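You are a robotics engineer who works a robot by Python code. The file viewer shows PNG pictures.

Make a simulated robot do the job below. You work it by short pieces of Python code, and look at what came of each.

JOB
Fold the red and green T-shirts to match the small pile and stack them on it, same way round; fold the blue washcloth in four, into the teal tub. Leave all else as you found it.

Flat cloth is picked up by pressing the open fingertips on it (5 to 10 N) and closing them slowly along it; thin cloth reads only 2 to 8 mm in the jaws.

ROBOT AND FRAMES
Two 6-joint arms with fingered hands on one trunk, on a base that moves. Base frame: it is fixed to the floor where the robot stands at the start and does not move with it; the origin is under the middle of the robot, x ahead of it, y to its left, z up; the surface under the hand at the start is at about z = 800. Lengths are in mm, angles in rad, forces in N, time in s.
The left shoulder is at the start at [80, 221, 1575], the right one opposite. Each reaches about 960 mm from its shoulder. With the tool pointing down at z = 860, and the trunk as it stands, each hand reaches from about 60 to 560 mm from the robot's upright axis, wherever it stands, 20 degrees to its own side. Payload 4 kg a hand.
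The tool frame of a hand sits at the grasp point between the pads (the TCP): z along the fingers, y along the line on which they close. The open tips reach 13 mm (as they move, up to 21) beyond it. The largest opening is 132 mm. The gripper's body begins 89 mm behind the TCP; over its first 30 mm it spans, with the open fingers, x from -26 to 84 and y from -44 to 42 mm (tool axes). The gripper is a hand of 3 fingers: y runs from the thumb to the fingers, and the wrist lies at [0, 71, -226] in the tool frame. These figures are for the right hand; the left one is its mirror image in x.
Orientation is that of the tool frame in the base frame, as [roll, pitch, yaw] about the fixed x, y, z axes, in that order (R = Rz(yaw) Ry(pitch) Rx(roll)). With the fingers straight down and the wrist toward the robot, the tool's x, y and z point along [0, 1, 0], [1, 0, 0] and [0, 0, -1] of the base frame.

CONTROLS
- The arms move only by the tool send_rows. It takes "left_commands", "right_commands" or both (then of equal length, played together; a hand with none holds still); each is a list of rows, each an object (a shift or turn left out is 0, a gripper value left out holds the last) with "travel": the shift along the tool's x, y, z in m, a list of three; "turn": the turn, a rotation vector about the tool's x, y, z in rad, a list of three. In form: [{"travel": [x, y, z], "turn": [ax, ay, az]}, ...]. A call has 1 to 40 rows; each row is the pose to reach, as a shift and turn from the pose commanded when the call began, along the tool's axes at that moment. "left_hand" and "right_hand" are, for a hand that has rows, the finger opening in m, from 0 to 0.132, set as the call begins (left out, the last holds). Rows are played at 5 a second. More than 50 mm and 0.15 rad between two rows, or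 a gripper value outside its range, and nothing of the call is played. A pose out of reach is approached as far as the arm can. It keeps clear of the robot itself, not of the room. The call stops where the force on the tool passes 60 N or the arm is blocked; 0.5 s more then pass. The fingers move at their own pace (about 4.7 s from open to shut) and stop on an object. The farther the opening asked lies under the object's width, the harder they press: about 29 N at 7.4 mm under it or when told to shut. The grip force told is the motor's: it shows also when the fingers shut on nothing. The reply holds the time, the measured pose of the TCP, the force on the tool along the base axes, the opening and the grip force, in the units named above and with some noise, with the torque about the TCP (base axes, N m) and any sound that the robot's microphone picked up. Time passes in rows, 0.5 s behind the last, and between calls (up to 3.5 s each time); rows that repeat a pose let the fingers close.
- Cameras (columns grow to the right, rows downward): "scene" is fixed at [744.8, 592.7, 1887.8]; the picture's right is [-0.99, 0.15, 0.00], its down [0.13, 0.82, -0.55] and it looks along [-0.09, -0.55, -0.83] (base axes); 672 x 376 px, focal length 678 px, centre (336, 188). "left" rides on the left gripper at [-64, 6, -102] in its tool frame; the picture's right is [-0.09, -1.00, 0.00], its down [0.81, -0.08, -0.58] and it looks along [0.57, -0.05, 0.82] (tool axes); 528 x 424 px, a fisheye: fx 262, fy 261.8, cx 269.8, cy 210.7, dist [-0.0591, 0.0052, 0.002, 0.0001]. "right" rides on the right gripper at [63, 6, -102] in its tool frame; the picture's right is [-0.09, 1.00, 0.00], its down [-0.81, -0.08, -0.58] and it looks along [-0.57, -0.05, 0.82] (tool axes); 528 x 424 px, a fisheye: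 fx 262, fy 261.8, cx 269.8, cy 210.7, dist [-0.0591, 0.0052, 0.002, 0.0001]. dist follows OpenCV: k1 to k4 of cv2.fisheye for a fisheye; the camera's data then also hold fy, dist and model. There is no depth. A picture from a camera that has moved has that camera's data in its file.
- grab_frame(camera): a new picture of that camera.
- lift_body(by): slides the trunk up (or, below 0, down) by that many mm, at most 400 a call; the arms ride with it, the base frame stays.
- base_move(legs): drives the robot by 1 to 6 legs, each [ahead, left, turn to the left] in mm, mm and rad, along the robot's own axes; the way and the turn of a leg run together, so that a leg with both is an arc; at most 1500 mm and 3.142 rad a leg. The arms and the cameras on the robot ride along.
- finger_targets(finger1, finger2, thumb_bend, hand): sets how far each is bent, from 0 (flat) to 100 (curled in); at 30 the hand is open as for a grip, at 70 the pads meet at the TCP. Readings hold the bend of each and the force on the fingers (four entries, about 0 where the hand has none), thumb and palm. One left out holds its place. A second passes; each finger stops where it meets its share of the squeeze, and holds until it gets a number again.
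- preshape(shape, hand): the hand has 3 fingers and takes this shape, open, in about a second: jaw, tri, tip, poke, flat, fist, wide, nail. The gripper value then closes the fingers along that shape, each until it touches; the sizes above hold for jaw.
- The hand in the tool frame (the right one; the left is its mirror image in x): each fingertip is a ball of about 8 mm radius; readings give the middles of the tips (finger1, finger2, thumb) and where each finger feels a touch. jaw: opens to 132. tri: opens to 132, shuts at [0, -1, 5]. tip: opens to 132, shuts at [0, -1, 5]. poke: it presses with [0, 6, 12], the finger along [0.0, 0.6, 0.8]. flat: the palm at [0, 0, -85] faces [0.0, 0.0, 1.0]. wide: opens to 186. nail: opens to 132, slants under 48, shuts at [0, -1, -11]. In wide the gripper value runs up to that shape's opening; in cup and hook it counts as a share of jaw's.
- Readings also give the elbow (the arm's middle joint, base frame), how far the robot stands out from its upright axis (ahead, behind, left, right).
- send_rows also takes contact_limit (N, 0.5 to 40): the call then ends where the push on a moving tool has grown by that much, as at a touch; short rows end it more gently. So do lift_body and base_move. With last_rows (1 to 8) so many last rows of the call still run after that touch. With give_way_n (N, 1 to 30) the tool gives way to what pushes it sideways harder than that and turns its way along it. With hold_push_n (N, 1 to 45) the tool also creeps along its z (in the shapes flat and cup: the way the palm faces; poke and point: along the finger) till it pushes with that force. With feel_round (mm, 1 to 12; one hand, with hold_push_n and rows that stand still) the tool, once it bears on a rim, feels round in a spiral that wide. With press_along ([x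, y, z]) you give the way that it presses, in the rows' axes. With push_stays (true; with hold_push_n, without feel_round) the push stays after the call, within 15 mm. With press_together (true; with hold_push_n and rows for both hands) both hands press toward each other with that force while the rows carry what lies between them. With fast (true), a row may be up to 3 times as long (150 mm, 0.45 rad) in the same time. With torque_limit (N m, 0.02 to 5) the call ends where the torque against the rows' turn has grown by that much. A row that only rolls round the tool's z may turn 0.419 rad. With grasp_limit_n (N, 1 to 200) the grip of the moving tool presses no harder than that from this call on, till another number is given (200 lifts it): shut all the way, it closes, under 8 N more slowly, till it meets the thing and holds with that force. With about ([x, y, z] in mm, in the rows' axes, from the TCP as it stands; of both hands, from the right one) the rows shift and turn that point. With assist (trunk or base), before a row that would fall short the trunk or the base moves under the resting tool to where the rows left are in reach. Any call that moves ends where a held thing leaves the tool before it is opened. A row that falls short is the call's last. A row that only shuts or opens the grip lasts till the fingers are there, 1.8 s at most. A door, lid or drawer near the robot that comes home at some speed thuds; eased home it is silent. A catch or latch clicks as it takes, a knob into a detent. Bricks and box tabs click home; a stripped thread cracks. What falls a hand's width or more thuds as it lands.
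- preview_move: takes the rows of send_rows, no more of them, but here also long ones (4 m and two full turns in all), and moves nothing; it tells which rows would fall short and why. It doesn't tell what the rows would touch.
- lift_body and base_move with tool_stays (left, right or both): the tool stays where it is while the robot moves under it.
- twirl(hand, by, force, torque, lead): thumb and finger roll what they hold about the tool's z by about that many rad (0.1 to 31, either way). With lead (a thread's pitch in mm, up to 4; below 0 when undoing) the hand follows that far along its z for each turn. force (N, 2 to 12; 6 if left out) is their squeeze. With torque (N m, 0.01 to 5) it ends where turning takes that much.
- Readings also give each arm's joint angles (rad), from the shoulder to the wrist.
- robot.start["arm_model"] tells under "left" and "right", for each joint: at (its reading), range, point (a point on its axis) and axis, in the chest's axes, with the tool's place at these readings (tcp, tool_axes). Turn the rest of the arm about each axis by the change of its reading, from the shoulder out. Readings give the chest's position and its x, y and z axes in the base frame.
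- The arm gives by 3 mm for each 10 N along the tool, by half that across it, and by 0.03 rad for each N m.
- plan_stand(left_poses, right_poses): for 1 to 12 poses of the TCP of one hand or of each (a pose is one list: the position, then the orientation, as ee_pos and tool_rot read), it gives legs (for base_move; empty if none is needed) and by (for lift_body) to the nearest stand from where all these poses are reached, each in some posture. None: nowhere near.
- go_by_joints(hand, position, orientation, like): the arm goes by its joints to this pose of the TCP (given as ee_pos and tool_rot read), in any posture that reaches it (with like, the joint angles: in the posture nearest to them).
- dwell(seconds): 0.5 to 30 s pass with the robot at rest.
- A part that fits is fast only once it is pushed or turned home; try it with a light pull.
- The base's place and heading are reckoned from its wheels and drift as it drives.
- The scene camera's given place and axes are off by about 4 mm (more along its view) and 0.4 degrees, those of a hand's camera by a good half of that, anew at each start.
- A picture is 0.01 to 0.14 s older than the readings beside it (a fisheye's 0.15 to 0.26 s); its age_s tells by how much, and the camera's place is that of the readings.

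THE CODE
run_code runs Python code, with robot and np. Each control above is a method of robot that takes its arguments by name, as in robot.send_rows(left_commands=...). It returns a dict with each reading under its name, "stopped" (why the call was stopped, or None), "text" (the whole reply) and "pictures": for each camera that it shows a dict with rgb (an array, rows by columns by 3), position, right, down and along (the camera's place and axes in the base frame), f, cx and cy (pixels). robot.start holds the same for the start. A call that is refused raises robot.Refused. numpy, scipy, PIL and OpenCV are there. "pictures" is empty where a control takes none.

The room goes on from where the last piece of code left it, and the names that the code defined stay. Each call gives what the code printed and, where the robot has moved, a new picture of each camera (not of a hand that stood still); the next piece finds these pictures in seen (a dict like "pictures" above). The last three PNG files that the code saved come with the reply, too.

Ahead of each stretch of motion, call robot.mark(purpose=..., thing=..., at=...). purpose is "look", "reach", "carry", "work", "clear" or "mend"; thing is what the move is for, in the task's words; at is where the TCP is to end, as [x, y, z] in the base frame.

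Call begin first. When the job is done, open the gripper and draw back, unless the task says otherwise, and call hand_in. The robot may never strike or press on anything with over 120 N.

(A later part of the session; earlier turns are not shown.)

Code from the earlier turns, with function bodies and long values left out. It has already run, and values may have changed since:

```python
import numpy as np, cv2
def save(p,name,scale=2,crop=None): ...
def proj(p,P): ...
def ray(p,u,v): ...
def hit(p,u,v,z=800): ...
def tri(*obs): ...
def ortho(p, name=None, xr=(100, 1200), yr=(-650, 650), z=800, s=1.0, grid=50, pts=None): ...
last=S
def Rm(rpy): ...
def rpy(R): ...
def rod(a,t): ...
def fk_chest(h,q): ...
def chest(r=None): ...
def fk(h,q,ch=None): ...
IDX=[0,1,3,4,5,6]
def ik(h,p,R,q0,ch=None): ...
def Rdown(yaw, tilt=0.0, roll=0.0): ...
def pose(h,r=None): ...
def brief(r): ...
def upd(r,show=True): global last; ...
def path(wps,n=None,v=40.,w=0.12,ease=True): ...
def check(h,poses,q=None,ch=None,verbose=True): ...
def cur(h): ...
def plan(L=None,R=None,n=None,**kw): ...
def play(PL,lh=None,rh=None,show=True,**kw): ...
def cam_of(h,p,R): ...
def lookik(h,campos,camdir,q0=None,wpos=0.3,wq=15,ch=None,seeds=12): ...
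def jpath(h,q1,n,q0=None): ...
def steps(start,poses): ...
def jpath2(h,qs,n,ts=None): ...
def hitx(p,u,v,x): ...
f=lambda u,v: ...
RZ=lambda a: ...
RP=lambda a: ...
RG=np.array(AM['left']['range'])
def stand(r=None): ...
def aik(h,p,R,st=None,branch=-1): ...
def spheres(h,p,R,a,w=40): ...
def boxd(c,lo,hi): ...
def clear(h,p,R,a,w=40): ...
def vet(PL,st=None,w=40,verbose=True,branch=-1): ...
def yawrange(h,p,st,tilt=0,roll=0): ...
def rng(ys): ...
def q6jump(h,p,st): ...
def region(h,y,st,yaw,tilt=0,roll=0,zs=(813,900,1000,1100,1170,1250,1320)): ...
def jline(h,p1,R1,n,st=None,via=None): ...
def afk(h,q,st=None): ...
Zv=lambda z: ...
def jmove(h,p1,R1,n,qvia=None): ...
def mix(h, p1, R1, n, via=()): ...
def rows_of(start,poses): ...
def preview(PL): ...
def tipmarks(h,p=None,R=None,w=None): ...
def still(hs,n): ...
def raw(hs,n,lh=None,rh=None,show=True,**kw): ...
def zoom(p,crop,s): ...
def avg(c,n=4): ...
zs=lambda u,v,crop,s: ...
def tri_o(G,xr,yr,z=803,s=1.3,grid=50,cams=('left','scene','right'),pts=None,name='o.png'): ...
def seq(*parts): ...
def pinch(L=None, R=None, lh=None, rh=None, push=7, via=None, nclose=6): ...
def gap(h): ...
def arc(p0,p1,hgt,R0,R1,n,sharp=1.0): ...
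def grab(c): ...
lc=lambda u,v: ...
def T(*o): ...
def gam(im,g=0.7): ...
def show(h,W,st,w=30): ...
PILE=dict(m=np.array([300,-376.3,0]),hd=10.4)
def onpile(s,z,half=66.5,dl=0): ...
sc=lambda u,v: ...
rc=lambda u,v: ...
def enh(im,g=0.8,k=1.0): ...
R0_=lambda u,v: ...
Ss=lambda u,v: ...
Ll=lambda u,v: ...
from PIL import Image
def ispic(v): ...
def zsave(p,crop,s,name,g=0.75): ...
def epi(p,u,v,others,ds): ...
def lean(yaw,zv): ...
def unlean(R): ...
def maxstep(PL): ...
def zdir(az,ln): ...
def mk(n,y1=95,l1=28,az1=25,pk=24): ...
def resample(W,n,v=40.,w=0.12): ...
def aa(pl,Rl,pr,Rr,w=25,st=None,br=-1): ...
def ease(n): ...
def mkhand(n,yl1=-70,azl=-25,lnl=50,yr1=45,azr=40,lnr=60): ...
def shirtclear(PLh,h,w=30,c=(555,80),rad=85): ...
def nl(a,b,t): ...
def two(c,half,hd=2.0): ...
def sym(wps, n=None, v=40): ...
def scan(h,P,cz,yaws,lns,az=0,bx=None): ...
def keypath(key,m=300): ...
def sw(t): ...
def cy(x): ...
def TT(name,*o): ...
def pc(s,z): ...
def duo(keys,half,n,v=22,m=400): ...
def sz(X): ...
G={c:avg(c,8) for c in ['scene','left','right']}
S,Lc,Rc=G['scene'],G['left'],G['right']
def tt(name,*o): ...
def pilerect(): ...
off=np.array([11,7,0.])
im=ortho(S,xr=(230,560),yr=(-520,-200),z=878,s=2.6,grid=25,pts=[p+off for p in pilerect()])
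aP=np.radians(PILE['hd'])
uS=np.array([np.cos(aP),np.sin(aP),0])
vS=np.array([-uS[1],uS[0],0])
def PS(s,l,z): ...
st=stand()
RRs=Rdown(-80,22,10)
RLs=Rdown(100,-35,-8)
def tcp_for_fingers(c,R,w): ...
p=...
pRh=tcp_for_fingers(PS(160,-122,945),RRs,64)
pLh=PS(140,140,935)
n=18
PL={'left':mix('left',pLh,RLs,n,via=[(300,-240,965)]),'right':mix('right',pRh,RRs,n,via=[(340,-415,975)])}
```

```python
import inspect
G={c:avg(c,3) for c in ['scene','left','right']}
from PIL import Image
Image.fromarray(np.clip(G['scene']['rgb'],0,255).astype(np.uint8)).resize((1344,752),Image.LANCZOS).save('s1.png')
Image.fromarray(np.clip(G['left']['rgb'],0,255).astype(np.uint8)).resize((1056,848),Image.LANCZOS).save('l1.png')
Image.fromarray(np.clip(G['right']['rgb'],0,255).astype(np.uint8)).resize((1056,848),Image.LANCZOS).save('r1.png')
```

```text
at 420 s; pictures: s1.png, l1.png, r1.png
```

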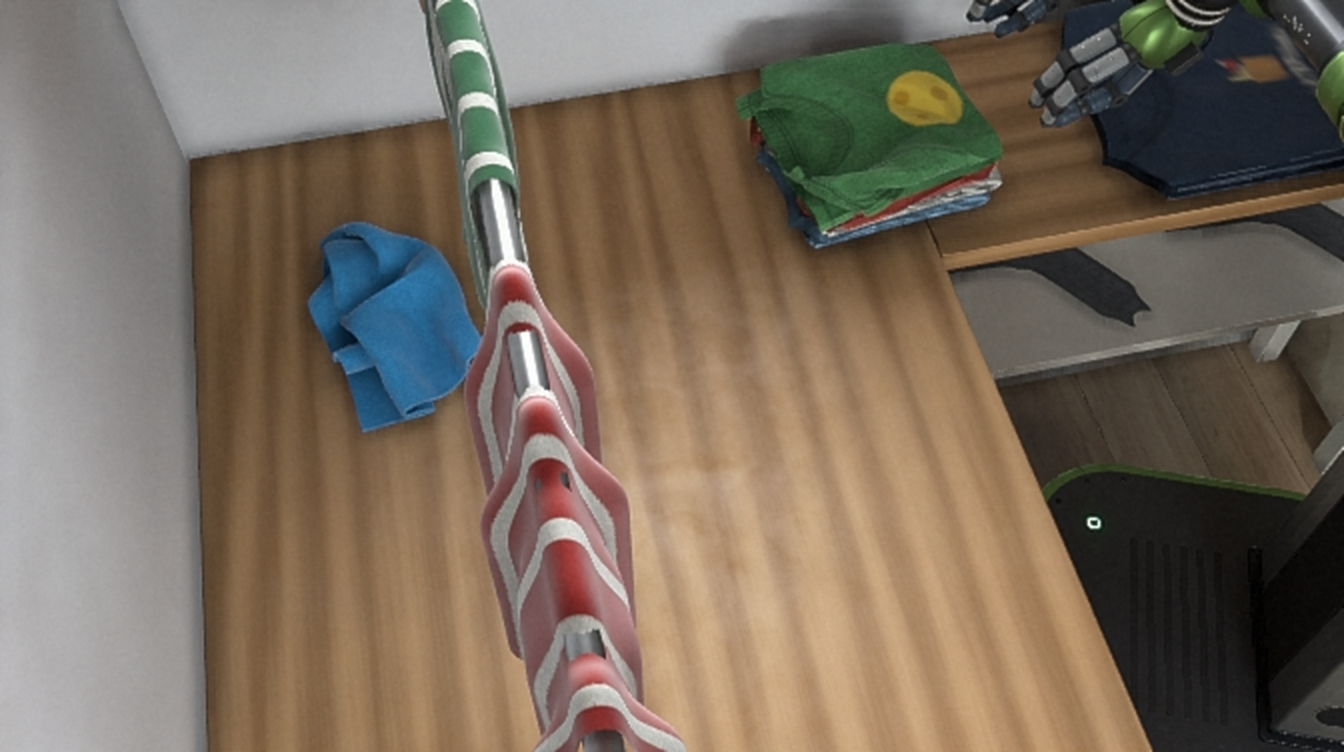

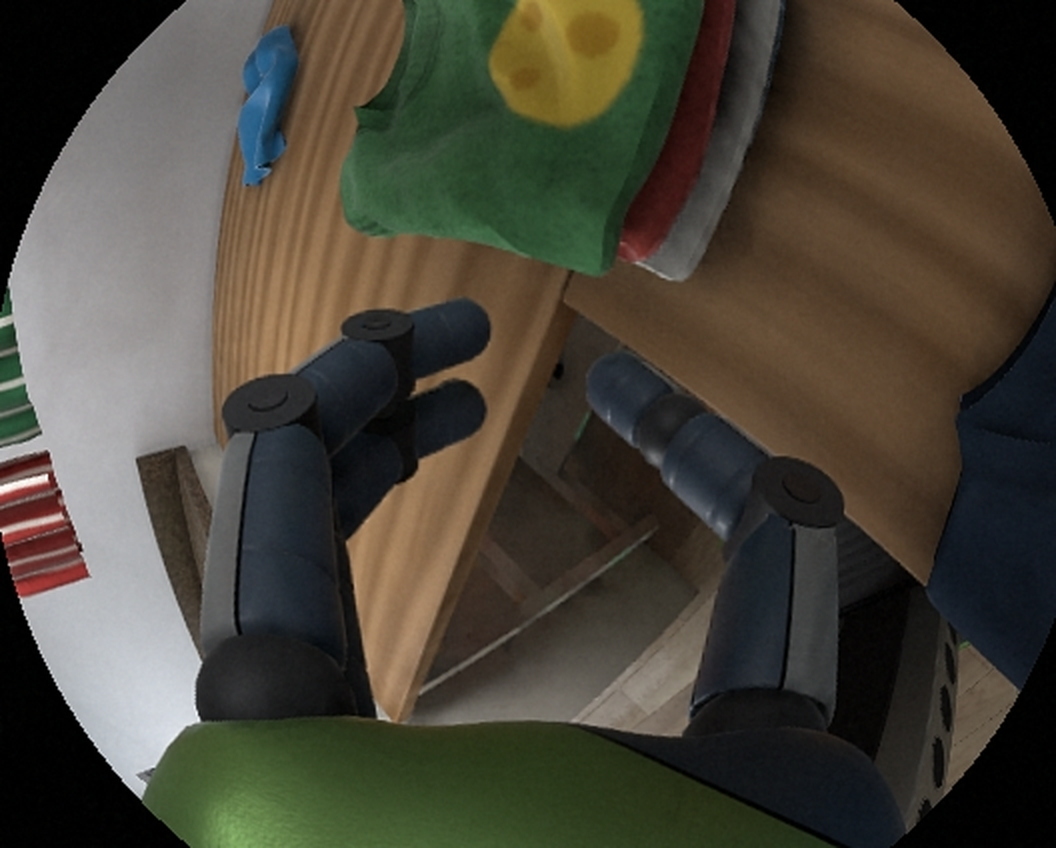

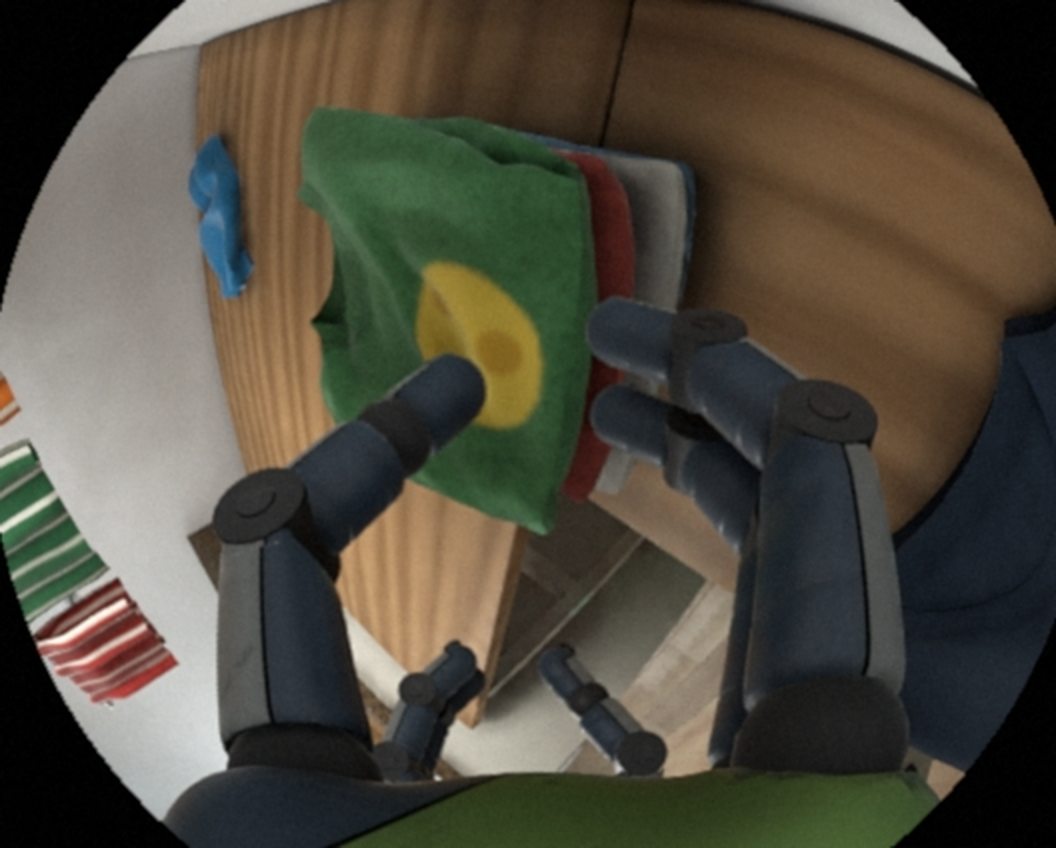

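```python
G['scene']=avg('scene',8)
zsave(G['scene'],(355,5,520,135),7,'z1.png',0.7)
zsave(G['scene'],(140,100,255,225),8,'z2.png',0.7)
print(last.keys())
```

```text
dict_keys(['stopped', 'text', 't', 'left_ee_pos', 'left_tool_rot', 'left_contact_force', 'left_moment', 'left_grip_width', 'left_grasp_force', 'left_shape', 'left_bend', 'left_finger forces', 'left_fingertips', 'left_joint angles', 'left_elbow', 'right_ee_pos', 'right_tool_rot', 'right_contact_force', 'right_moment', 'right_grip_width', 'right_grasp_force', 'right_shape', 'right_bend', 'right_finger forces', 'right_fingertips', 'right_joint angles', 'right_elbow', "left joints allow a turn about the tool's z of", "right joints allow a turn about the tool's z of", 'trunk travel left (down, up)', 'robot x, y, heading', 'stands out', 'chest position', 'chest axes', 'pictures'])
at 420 s; pictures: z1.png, z2.png
```

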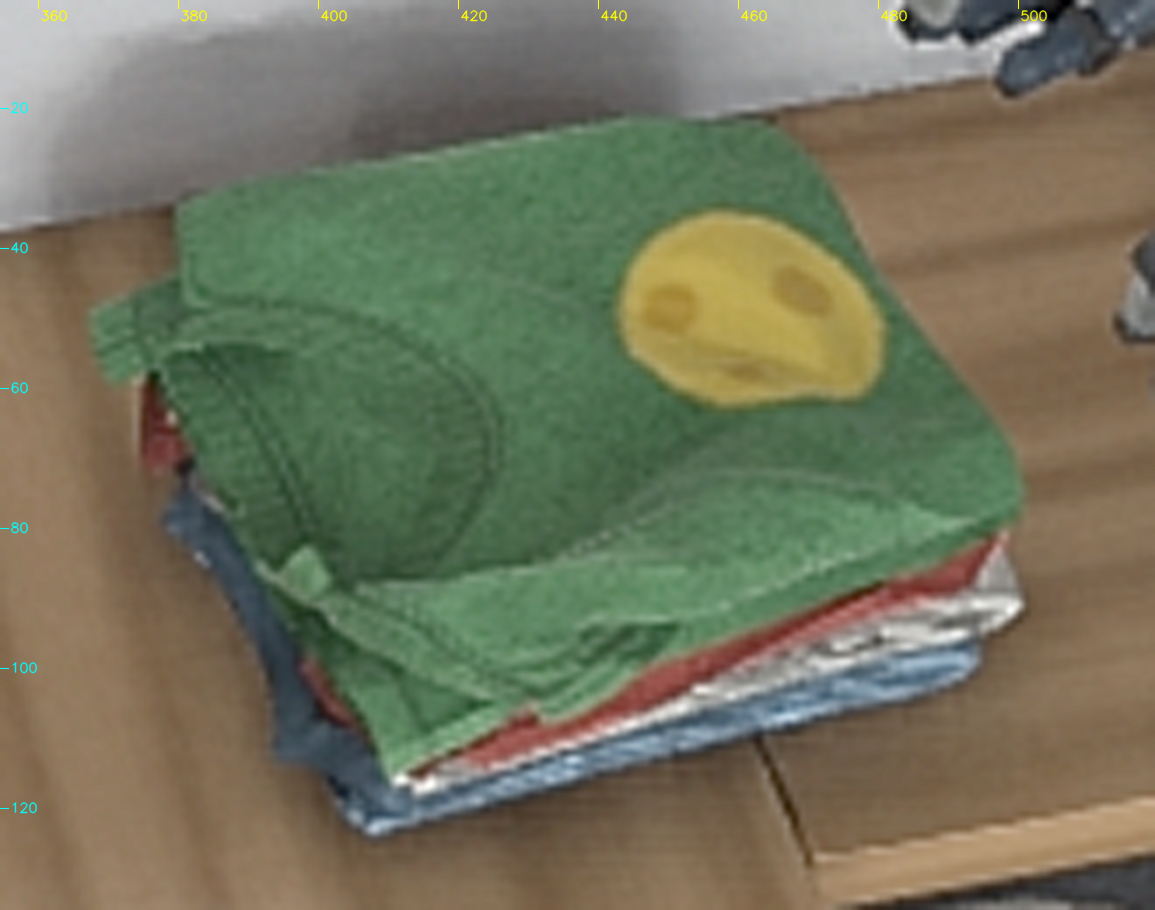

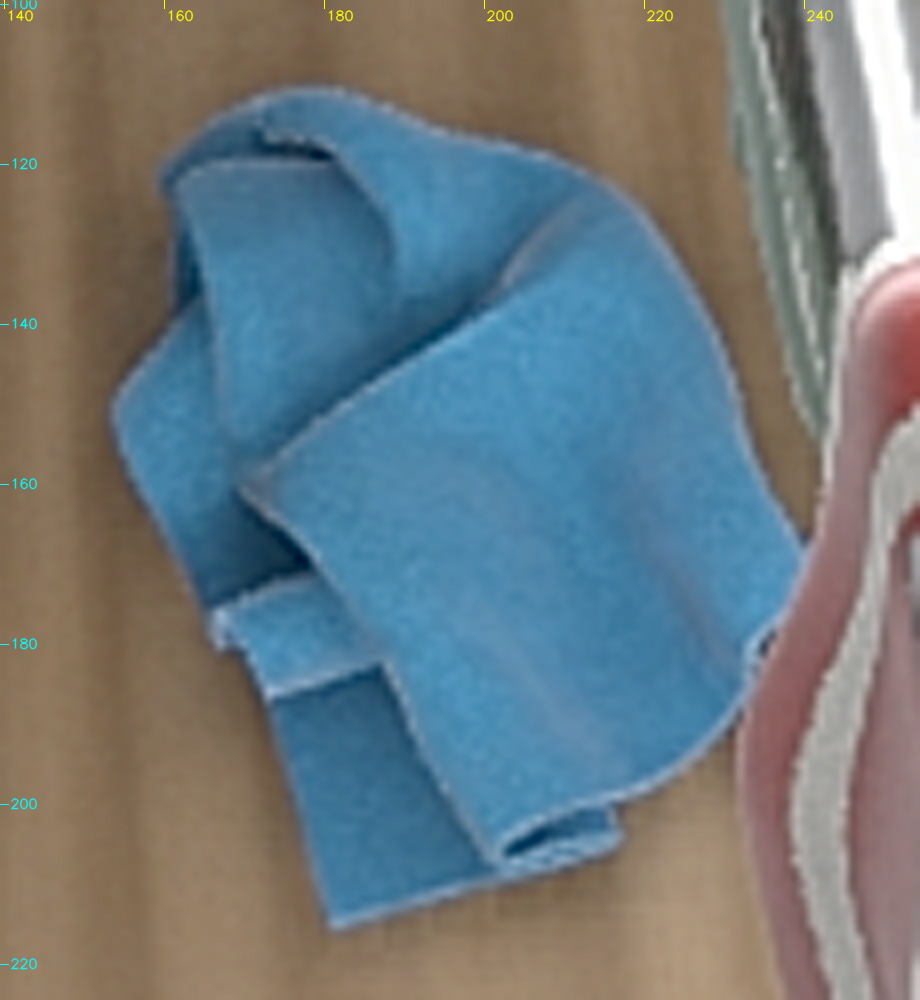

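```python
S=G['scene']
for nm,(u,v,z) in dict(A=(180.5,215,803),A2=(216,204,803),pl=(173,186.5,808),pl2=(166,176,808),C=(153,151,803),C2=(164,138,803),B=(169,160.5,825),D=(240,168,803),far=(160,121,810)).items():
    print(nm,hit(S,u,v,z).round())
print(last['trunk travel left (down, up)'],last['stands out'],stand(),RG.round(2))
for bx,by,cz in [(200,-60,1400),(250,-60,1400),(250,-60,1450),(300,-60,1450),(200,-60,1300),(150,-60,1300)]:
    st=(bx,by,cz,0); print('stand',st)
    for h,P in (('left',(918,-128,817)),('right',(958,-262,817))):
        o=[]
        for yaw in (17,-45,-90,-120,-150,-163,170,120,90,45):
            a=aik(h,np.array(P,float),Rdown(yaw),st); o.append('%d:%.2f(j%d)'%(yaw,a['mg'],a['j']))
        print('  ',h[0],' '.join(o))
```

```text
A [ 933. -114.  803.]
A2 [ 866. -128.  803.]
pl [ 945. -177.  808.]
pl2 [ 957. -204.  808.]
C [ 983. -273.  803.]
C2 [ 961. -302.  803.]
B [ 948. -227.  825.]
D [ 815. -204.  803.]
far [ 967. -342.  810.]
[-836.0, 4.0] [460.0, 290.0, 310.0, 470.0] (-45.9, 6.3, 1583.7, -0.352) [[-1.87  1.87]
 [-1.15  2.16]
 [ 0.    0.  ]
 [ 0.03  2.57]
 [-2.86  2.86]
 [-2.01  2.01]
 [-3.    3.  ]]
stand (200, -60, 1400, 0)
   l 17:-1.24(j3) -45:-1.35(j3) -90:-1.03(j3) -120:-0.72(j3) -150:-0.40(j3) -163:-0.29(j3) 170:-0.15(j3) 120:-0.25(j3) 90:-0.52(j3) 45:-1.00(j3)
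   r 17:-1.17(j3) -45:-1.01(j3) -90:-0.57(j3) -120:-0.25(j3) -150:-0.02(j3) -163:0.33(j3) 170:0.22(j6) 120:-0.29(j3) 90:-0.61(j3) 45:-1.03(j3)
stand (250, -60, 1400, 0)
   l 17:-0.82(j3) -45:-0.95(j3) -90:-0.65(j3) -120:-0.34(j3) -150:-0.03(j3) -163:0.40(j3) 170:0.31(j6) 120:0.49(j3) 90:-0.11(j3) 45:-0.58(j3)
   r 17:-0.72(j3) -45:-0.56(j3) -90:-0.13(j3) -120:0.52(j3) -150:0.57(j6) -163:0.26(j6) 170:0.17(j6) 120:0.48(j3) 90:-0.17(j3) 45:-0.59(j3)
stand (250, -60, 1450, 0)
   l 17:-1.06(j3) -45:-1.18(j3) -90:-0.89(j3) -120:-0.59(j3) -150:-0.29(j3) -163:-0.18(j3) 170:-0.03(j3) 120:-0.12(j3) 90:-0.36(j3) 45:-0.82(j3)
   r 17:-0.96(j3) -45:-0.81(j3) -90:-0.39(j3) -120:-0.09(j3) -150:0.46(j3) -163:0.34(j6) 170:0.23(j6) 120:-0.12(j3) 90:-0.43(j3) 45:-0.83(j3)
stand (300, -60, 1450, 0)
   l 17:-0.66(j3) -45:-0.80(j3) -90:-0.53(j3) -120:-0.24(j3) -150:0.36(j3) -163:0.51(j3) 170:0.39(j6) 120:0.60(j3) 90:0.30(j3) 45:-0.43(j3)
   r 17:-0.53(j3) -45:-0.38(j3) -90:0.30(j3) -120:0.65(j3) -150:0.61(j6) -163:0.28(j6) 170:0.19(j6) 120:0.62(j3) 90:-0.01(j3) 45:-0.41(j3)
stand (200, -60, 1300, 0)
   l 17:-0.87(j3) -45:-0.98(j5) -90:-0.65(j3) -120:-0.32(j3) -150:0.28(j3) -163:0.46(j3) 170:0.20(j6) 120:0.51(j3) 90:-0.11(j3) 45:-0.62(j3)
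   r 17:-0.79(j5) -45:-0.62(j3) -90:-0.16(j3) -120:0.51(j3) -150:0.49(j6) -163:0.21(j6) 170:0.12(j6) 120:0.47(j3) 90:-0.20(j3) 45:-0.65(j3)
stand (150, -60, 1300, 0)
   l 17:-1.31(j3) -45:-1.41(j5) -90:-1.07(j3) -120:-0.73(j3) -150:-0.40(j3) -163:-0.28(j3) 170:-0.13(j3) 120:-0.27(j3) 90:-0.55(j3) 45:-1.07(j3)
   r 17:-1.27(j5) -45:-1.10(j3) -90:-0.63(j3) -120:-0.29(j3) -150:-0.04(j3) -163:0.28(j6) 170:0.17(j6) 120:-0.33(j3) 90:-0.67(j3) 45:-1.12(j3)
at 420 s; pictures: none, as the robot has not moved
```

```python
st=stand()
RLn=Rdown(-80,32,0); 
def tips(h,p,R,w=0):
    sg=1 if h=='right' else -1
    return [p+R@np.array(v) for v in ((12*sg,8+w/2,5),(-12*sg,8+w/2,5),(0,-9-w/2,4))]
def slz(X): d=X-PILE['m']; return np.array([d@uS,d@vS,X[2]]).round(1)
for yawR in (-160,-170):
  for az,ln in ((-80,30),(-65,32),(-50,35)):
    RRn=lean(yawR,zdir(az,ln)); p=PS(178,-128,881)
    print(yawR,az,ln,[slz(t) for t in tips('right',p,RRn)],'cam',(p+RRn@np.array([63,6,-105])).round())
    show('right',[(p,RRn)],st,0)
for R_ in (Rdown(-80,32,0),Rdown(-80,35,10),Rdown(-80,35,-10),Rdown(-80,25,0)):
    p=PS(160,110,878); print([slz(t) for t in tips('left',p,R_)]); show('left',[(PS(160,145,878),R_),(p,R_)],st,0)
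```

```text
-160 -80 30 [array([ 172.1, -141.9,  883.3]), array([ 168.1, -121.4,  871.5]), array([ 186.9, -128.7,  876.8])] cam [ 494. -478. 1003.]
  r [ 488. -477.  881.] mg 0.55 j3 D 695 q [-0.01  0.41  0.75  0.17 -0.4   2.13] el [ 121. -289. 1255.] W [ 402. -389. 1083.] {'wallR': 23}
-160 -65 32 [array([ 172.3, -142.1,  882.7]), array([ 169.3, -121.9,  870.1]), array([ 187.4, -128.4,  878. ])] cam [ 477. -480. 1003.]
  r [ 488. -477.  881.] mg 0.63 j3 D 687 q [ 0.02  0.33  0.83  0.53 -0.3   1.77] el [  94. -285. 1241.] W [ 372. -394. 1069.] {'wallR': 23}
-160 -50 35 [array([ 172.8, -142.3,  881.8]), array([ 170.8, -122.2,  868.9]), array([ 187.7, -128. ,  879.5])] cam [ 459. -484. 1000.]
  r [ 488. -477.  881.] mg 0.64 j3 D 685 q [ 0.07  0.28  0.84  1.23 -0.3   1.08] el [  75. -285. 1234.] W [ 341. -406. 1052.] {'wallR': 19}
-170 -80 30 [array([ 169.9, -140.8,  882.7]), array([ 170.1, -120.1,  870.7]), array([ 187. , -130.1,  877.5])] cam [ 483. -480. 1003.]
  r [ 488. -477.  881.] mg 0.47 j6 D 696 q [-0.03  0.4   0.74 -0.1  -0.3   2.53] el [ 119. -284. 1253.] W [ 399. -378. 1076.] {'wallR': 22}
-170 -65 32 [array([ 170.2, -141.1,  881.8]), array([ 171.3, -120.5,  869.5]), array([ 187.4, -129.8,  878.8])] cam [ 466. -482. 1001.]
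  r [ 488. -477.  881.] mg 0.62 j3 D 688 q [ 0.    0.32  0.82  0.34 -0.18  2.1 ] el [  93. -281. 1240.] W [ 369. -384. 1063.] {'wallR': 21}
-170 -50 35 [array([ 170.8, -141.4,  880.6]), array([ 172.8, -120.7,  868.6]), array([ 187.7, -129.4,  880.3])] cam [ 449. -487.  997.]
  r [ 488. -477.  881.] mg 0.63 j3 D 687 q [ 0.05  0.27  0.83  1.56 -0.18  0.9 ] el [  74. -281. 1233.] W [ 339. -395. 1045.] {'wallR': 17}
[array([147.9, 100.7, 878. ]), array([171.9, 100.5, 878. ]), array([160. , 115.5, 869.8])]
  l [ 421. -212.  878.] mg 0.59 j5 D 664 q [-0.48  0.29  1.01 -0.08 -1.42 -0.55] el [ 196.   83. 1235.] W [ 411. -153. 1107.] {}
  l [ 428. -246.  878.] mg 0.64 j5 D 685 q [-0.52  0.4   0.85 -0.07 -1.37 -0.51] el [ 216.   50. 1253.] W [ 417. -188. 1107.] {}
[array([149. ,  99.5, 876.8]), array([172.6, 101.7, 880.3]), array([160.7, 115.1, 869.6])]
  l [ 421. -212.  878.] mg 0.67 j5 D 649 q [-0.54  0.2   1.11 -0.17 -1.34 -0.35] el [ 170.  101. 1224.] W [ 371. -150. 1101.] {}
  l [ 428. -246.  878.] mg 0.71 j5 D 670 q [-0.58  0.3   0.97 -0.17 -1.3  -0.31] el [ 189.   69. 1237.] W [ 377. -185. 1101.] {}
[array([147.3, 101.9, 880.3]), array([170.9,  99.4, 876.8]), array([159.3, 115.1, 869.6])]
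  l [ 421. -212.  878.] mg 0.60 j5 D 678 q [-0.4   0.35  0.91  0.05 -1.41 -0.76] el [ 219.   77. 1244.] W [ 448. -137. 1101.] {}
  l [ 428. -246.  878.] mg 0.51 j3 D 698 q [-0.44  0.47  0.71  0.06 -1.33 -0.73] el [ 242.   44. 1266.] W [ 454. -171. 1101.] {}
[array([147.9, 100.7, 876.8]), array([171.9, 100.6, 876.8]), array([160. , 116.5, 870.6])]
  l [ 421. -212.  878.] mg 0.50 j5 D 677 q [-0.51  0.36  0.92 -0.13 -1.51 -0.51] el [ 210.   59. 1247.] W [ 416. -181. 1112.] {}
  l [ 428. -246.  878.] mg 0.50 j3 D 699 q [-0.55  0.5   0.7  -0.13 -1.43 -0.47] el [ 232.   23. 1272.] W [ 422. -216. 1112.] {}
at 420 s; pictures: none, as the robot has not moved
```

```python
RRn=lean(-160,zdir(-80,30)); RLn=Rdown(-80,30,4)
print(last['right_joint angles'],last['left_joint angles'])
pR=PS(176,-127,925); pL=PS(160,142,925)
n=18
PL={'left':mix('left',pL,RLn,n,via=[PS(60,135,965)]),'right':mix('right',pR,RRn,n,via=[PS(70,-75,965)])}
vet(PL,w=15); print(maxstep(PL))
for h in PL:
    for p,R in PL[h][::2]:
        print(h[0],slz(p),'low tip z %.0f'%(min(t[2] for t in tips(h,p,R,10))-8),'cam',(p+R@np.array([63*(1 if h=='right' else -1),6,-105])).round(),aik(h,p,R)['q'].round(2)[IDX])
```

```text
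[0.796, -0.243, 0.0, 1.541, 1.414, -1.379, 1.215] [-1.182, 0.218, 0.0, 1.269, -0.086, -1.319, 1.772]
left n 18 margin 0.39 (row 13 joint 5) Dmax 631 jump 0.14 {'towel': 279, 'wallR': 178, 'wallF': 622, 'counter': 371, 'table': 133} qend [-0.52  0.24  1.22 -0.13 -1.59 -0.48]
right n 18 margin 0.68 (row 0 joint 5) Dmax 663 jump 0.12 {'towel': 261, 'wallR': 5, 'wallF': 572, 'counter': 645, 'table': 122} qend [-0.01  0.32  1.02  0.12 -0.58  2.19]
 arm-arm 31 at row 0
{'left': (np.float64(13.8), 0.1), 'right': (np.float64(15.6), 0.084)}
l [-35.5 110.  951.3] low tip z 931 cam [ 177. -341. 1041.] [-1.16  0.21  1.28 -0.08 -1.33  1.71]
l [-12.5 117.7 958.3] low tip z 938 cam [ 185. -323. 1042.] [-1.12  0.16  1.36 -0.09 -1.4   1.48]
l [ 12.3 125.  962.7] low tip z 942 cam [ 197. -303. 1042.] [-1.06  0.11  1.43 -0.1  -1.46  1.23]
l [ 36.7 130.9 964.6] low tip z 944 cam [ 212. -281. 1040.] [-0.99  0.08  1.48 -0.1  -1.51  0.96]
l [ 61.  135.1 965. ] low tip z 944 cam [ 230. -260. 1039.] [-0.9   0.06  1.51 -0.11 -1.56  0.69]
l [ 85.  138.2 962. ] low tip z 942 cam [ 252. -240. 1037.] [-0.81  0.07  1.51 -0.11 -1.6   0.4 ]
l [109.  140.6 954.1] low tip z 934 cam [ 278. -220. 1032.] [-0.71  0.09  1.47 -0.12 -1.62  0.11]
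l [132.8 142.  942.3] low tip z 923 cam [ 307. -201. 1025.] [-0.62  0.15  1.39 -0.13 -1.62 -0.17]
l [154.7 142.1 928.6] low tip z 910 cam [ 337. -186. 1017.] [-0.54  0.22  1.26 -0.13 -1.6  -0.42]
r [-36.7 -37.5 951.3] low tip z 930 cam [ 214. -500. 1038.] [ 0.74 -0.23  1.56  1.38 -1.33  1.28]
r [-10.4 -45.7 958.3] low tip z 939 cam [ 256. -503. 1052.] [ 0.59 -0.17  1.61  1.2  -1.23  1.52]
r [ 17.6 -55.2 962.7] low tip z 945 cam [ 300. -504. 1062.] [ 0.46 -0.1   1.62  0.99 -1.17  1.74]
r [ 44.9 -65.2 964.6] low tip z 949 cam [ 341. -502. 1070.] [ 0.34 -0.01  1.59  0.79 -1.13  1.91]
r [ 71.6 -75.7 965. ] low tip z 950 cam [ 378. -499. 1075.] [ 0.24  0.07  1.53  0.61 -1.09  2.04]
r [ 97.8 -86.8 961.9] low tip z 947 cam [ 412. -494. 1076.] [ 0.15  0.14  1.45  0.45 -1.03  2.13]
r [123.3 -98.8 954. ] low tip z 939 cam [ 442. -488. 1072.] [ 0.08  0.2   1.34  0.31 -0.94  2.18]
r [ 148.1 -111.6  942.2] low tip z 926 cam [ 467. -483. 1063.] [ 0.03  0.26  1.21  0.2  -0.8   2.2 ]
r [ 170.6 -123.9  928.6] low tip z 912 cam [ 487. -479. 1051.] [-0.    0.31  1.06  0.13 -0.63  2.2 ]
at 420 s; pictures: none, as the robot has not moved
```

```python
robot.mark(purpose="reach",thing="green T-shirt",at=[float(x) for x in PS(160,142,925).round()])
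r=play(PL,lh=0,rh=0)
G={c:avg(c,3) for c in ['scene','left','right']}
def marks(p,pts,s=2,name='m.png',g=0.8):
    a=(np.clip(p['rgb']/255.,0,1)**g*255).astype(np.uint8); a=cv2.resize(a,None,fx=s,fy=s,interpolation=cv2.INTER_CUBIC)
    for X,col in pts:
        uv=np.ravel(proj(p,np.array(X,float)))[:2]
        cv2.circle(a,(int((uv[0]+.5)*s),int((uv[1]+.5)*s)),3,col,-1)
    Image.fromarray(a).save(name)
pts=[(PS(s,l,875),(255,255,0)) for s in range(0,221,20) for l in (-89,89)]+[(PS(s,l,875),(255,0,255)) for s in range(120,221,20) for l in (-110,110)]
marks(G['left'],pts,2,'l1.png'); marks(G['right'],pts,2,'r1.png')
```

```text
t=424.7 stopped=None
 l p=[421.7, -215.2, 925.2] rpy=[2.615, -0.06, 0.217] F=[-0.7, 0.7, 0.7] w=0.0 g=3.1 q=[-0.53, 0.22, 0.0, 1.25, -0.13, -1.6, -0.46]
 r p=[485.5, -476.6, 925.1] rpy=[3.041, -0.518, -1.198] F=[0.1, -1.4, 1.4] w=0.0 g=3.0 q=[-0.01, 0.3, 0.0, 1.06, 0.11, -0.59, 2.19]
 base [-47.4, 5.2, -0.352] chest [-43.5, 6.1, 1583.7]
 left joints allow a turn about the tool's z of: [2.269, -3.491] | right joints allow a turn about the tool's z of: [0.349, -1.745]
at 425 s; pictures: scene, right, left, l1.png, r1.png
```

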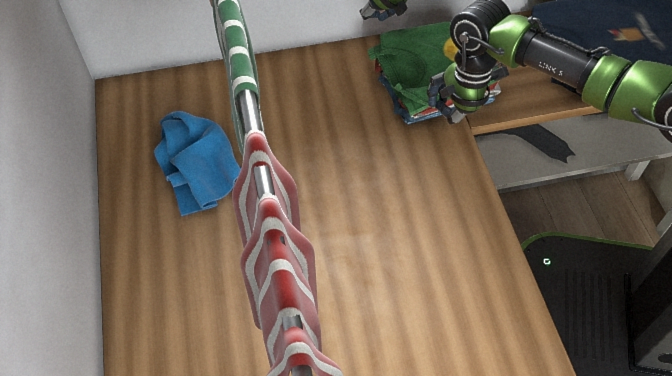

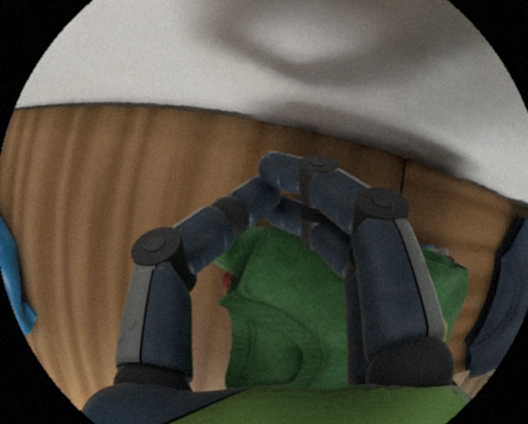

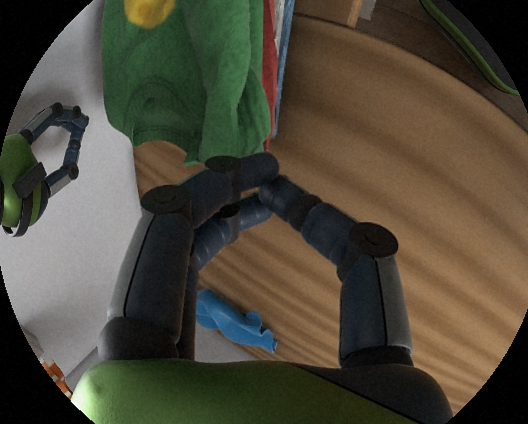

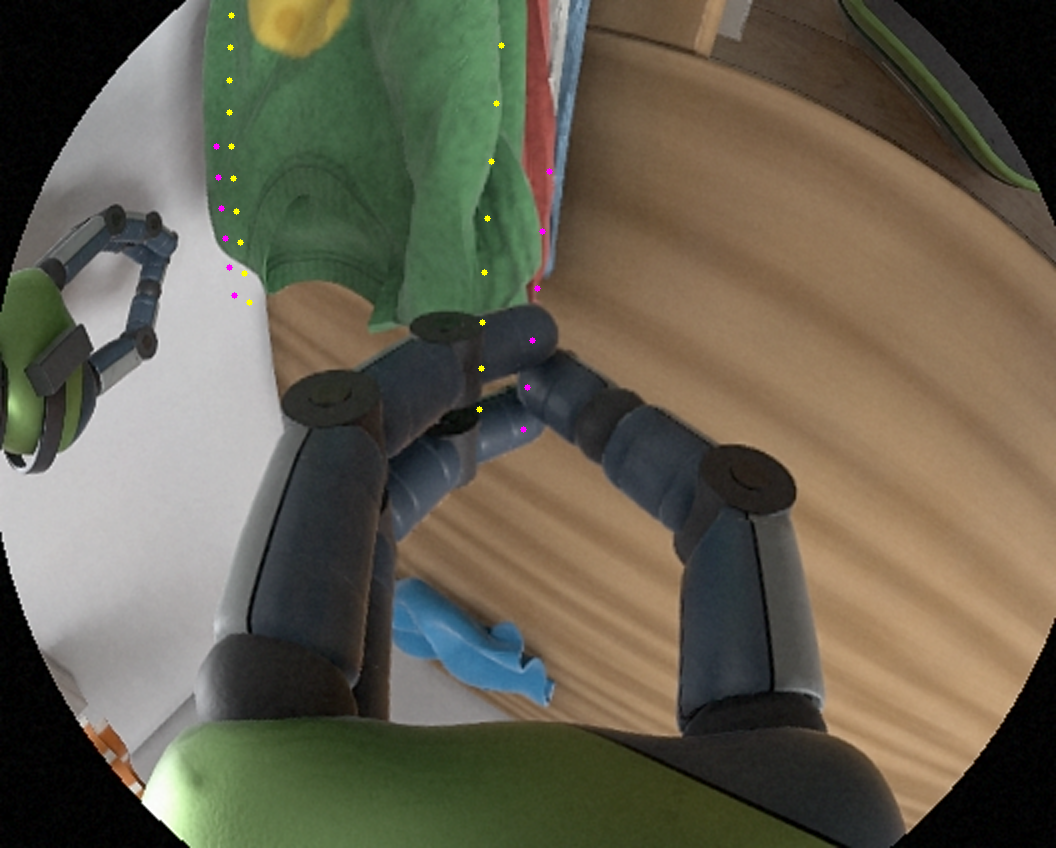

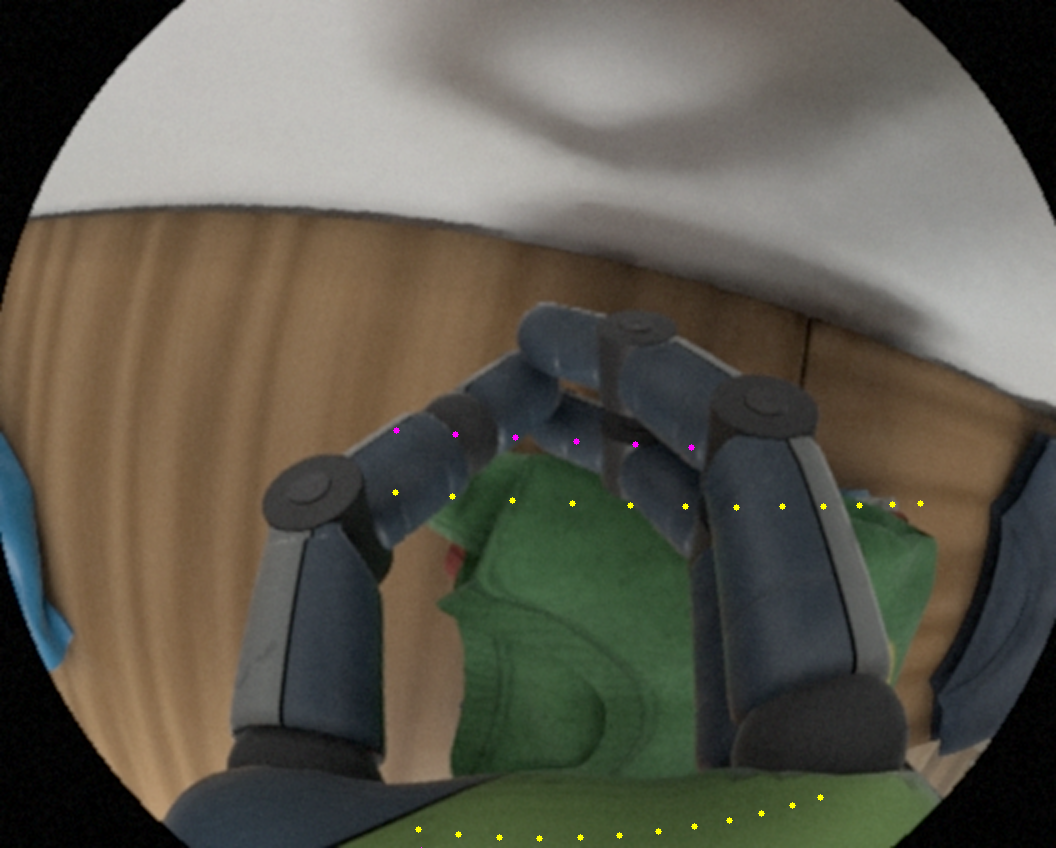

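```python
robot.mark(purpose="work",thing="green T-shirt",at=[float(x) for x in PS(153,101,878).round()])
PL=plan(L=[(PS(155,141,893),RLn),(PS(153,133,879),RLn),(PS(153,101,878),RLn)],R=[(PS(176,-127,896),RRn),(PS(176,-123,882),RRn),(PS(176,-102,882),RRn)],n=12)
vet(PL,w=0)
r=play(PL)
G={c:avg(c,3) for c in ['scene','left','right']}
marks(G['left'],pts,2,'l1.png'); marks(G['right'],pts,2,'r1.png'); zsave(G['scene'],(355,5,520,135),6,'z1.png',0.7);
```

```text
left n 12 margin 0.42 (row 0 joint 5) Dmax 686 jump 0.05 {'towel': 280, 'wallR': 249, 'wallF': 623, 'counter': 415, 'table': 76} qend [-0.58  0.41  0.84 -0.13 -1.38 -0.39]
right n 12 margin 0.60 (row 7 joint 3) Dmax 690 jump 0.04 {'towel': 262, 'wallR': 24, 'wallF': 579, 'counter': 727, 'table': 79} qend [-0.05  0.34  0.86  0.08 -0.43  2.25]
 arm-arm 33 at row 11
t=427.6 stopped=None
 l p=[421.8, -256.7, 878.0] rpy=[2.617, -0.06, 0.208] F=[-0.5, 0.5, -0.4] w=0.0 g=28.7 q=[-0.58, 0.39, 0.0, 0.87, -0.13, -1.39, -0.39]
 r p=[481.1, -452.6, 882.2] rpy=[3.041, -0.518, -1.198] F=[-0.2, -1.5, 1.0] w=0.0 g=28.8 q=[-0.05, 0.32, 0.0, 0.9, 0.07, -0.44, 2.26]
 base [-47.4, 5.2, -0.352] chest [-43.4, 5.9, 1583.7]
 left joints allow a turn about the tool's z of: [2.443, -3.665] | right joints allow a turn about the tool's z of: [0.175, -1.396]
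at 429 s; pictures: scene, right, left, l1.png, r1.png, z1.png
```

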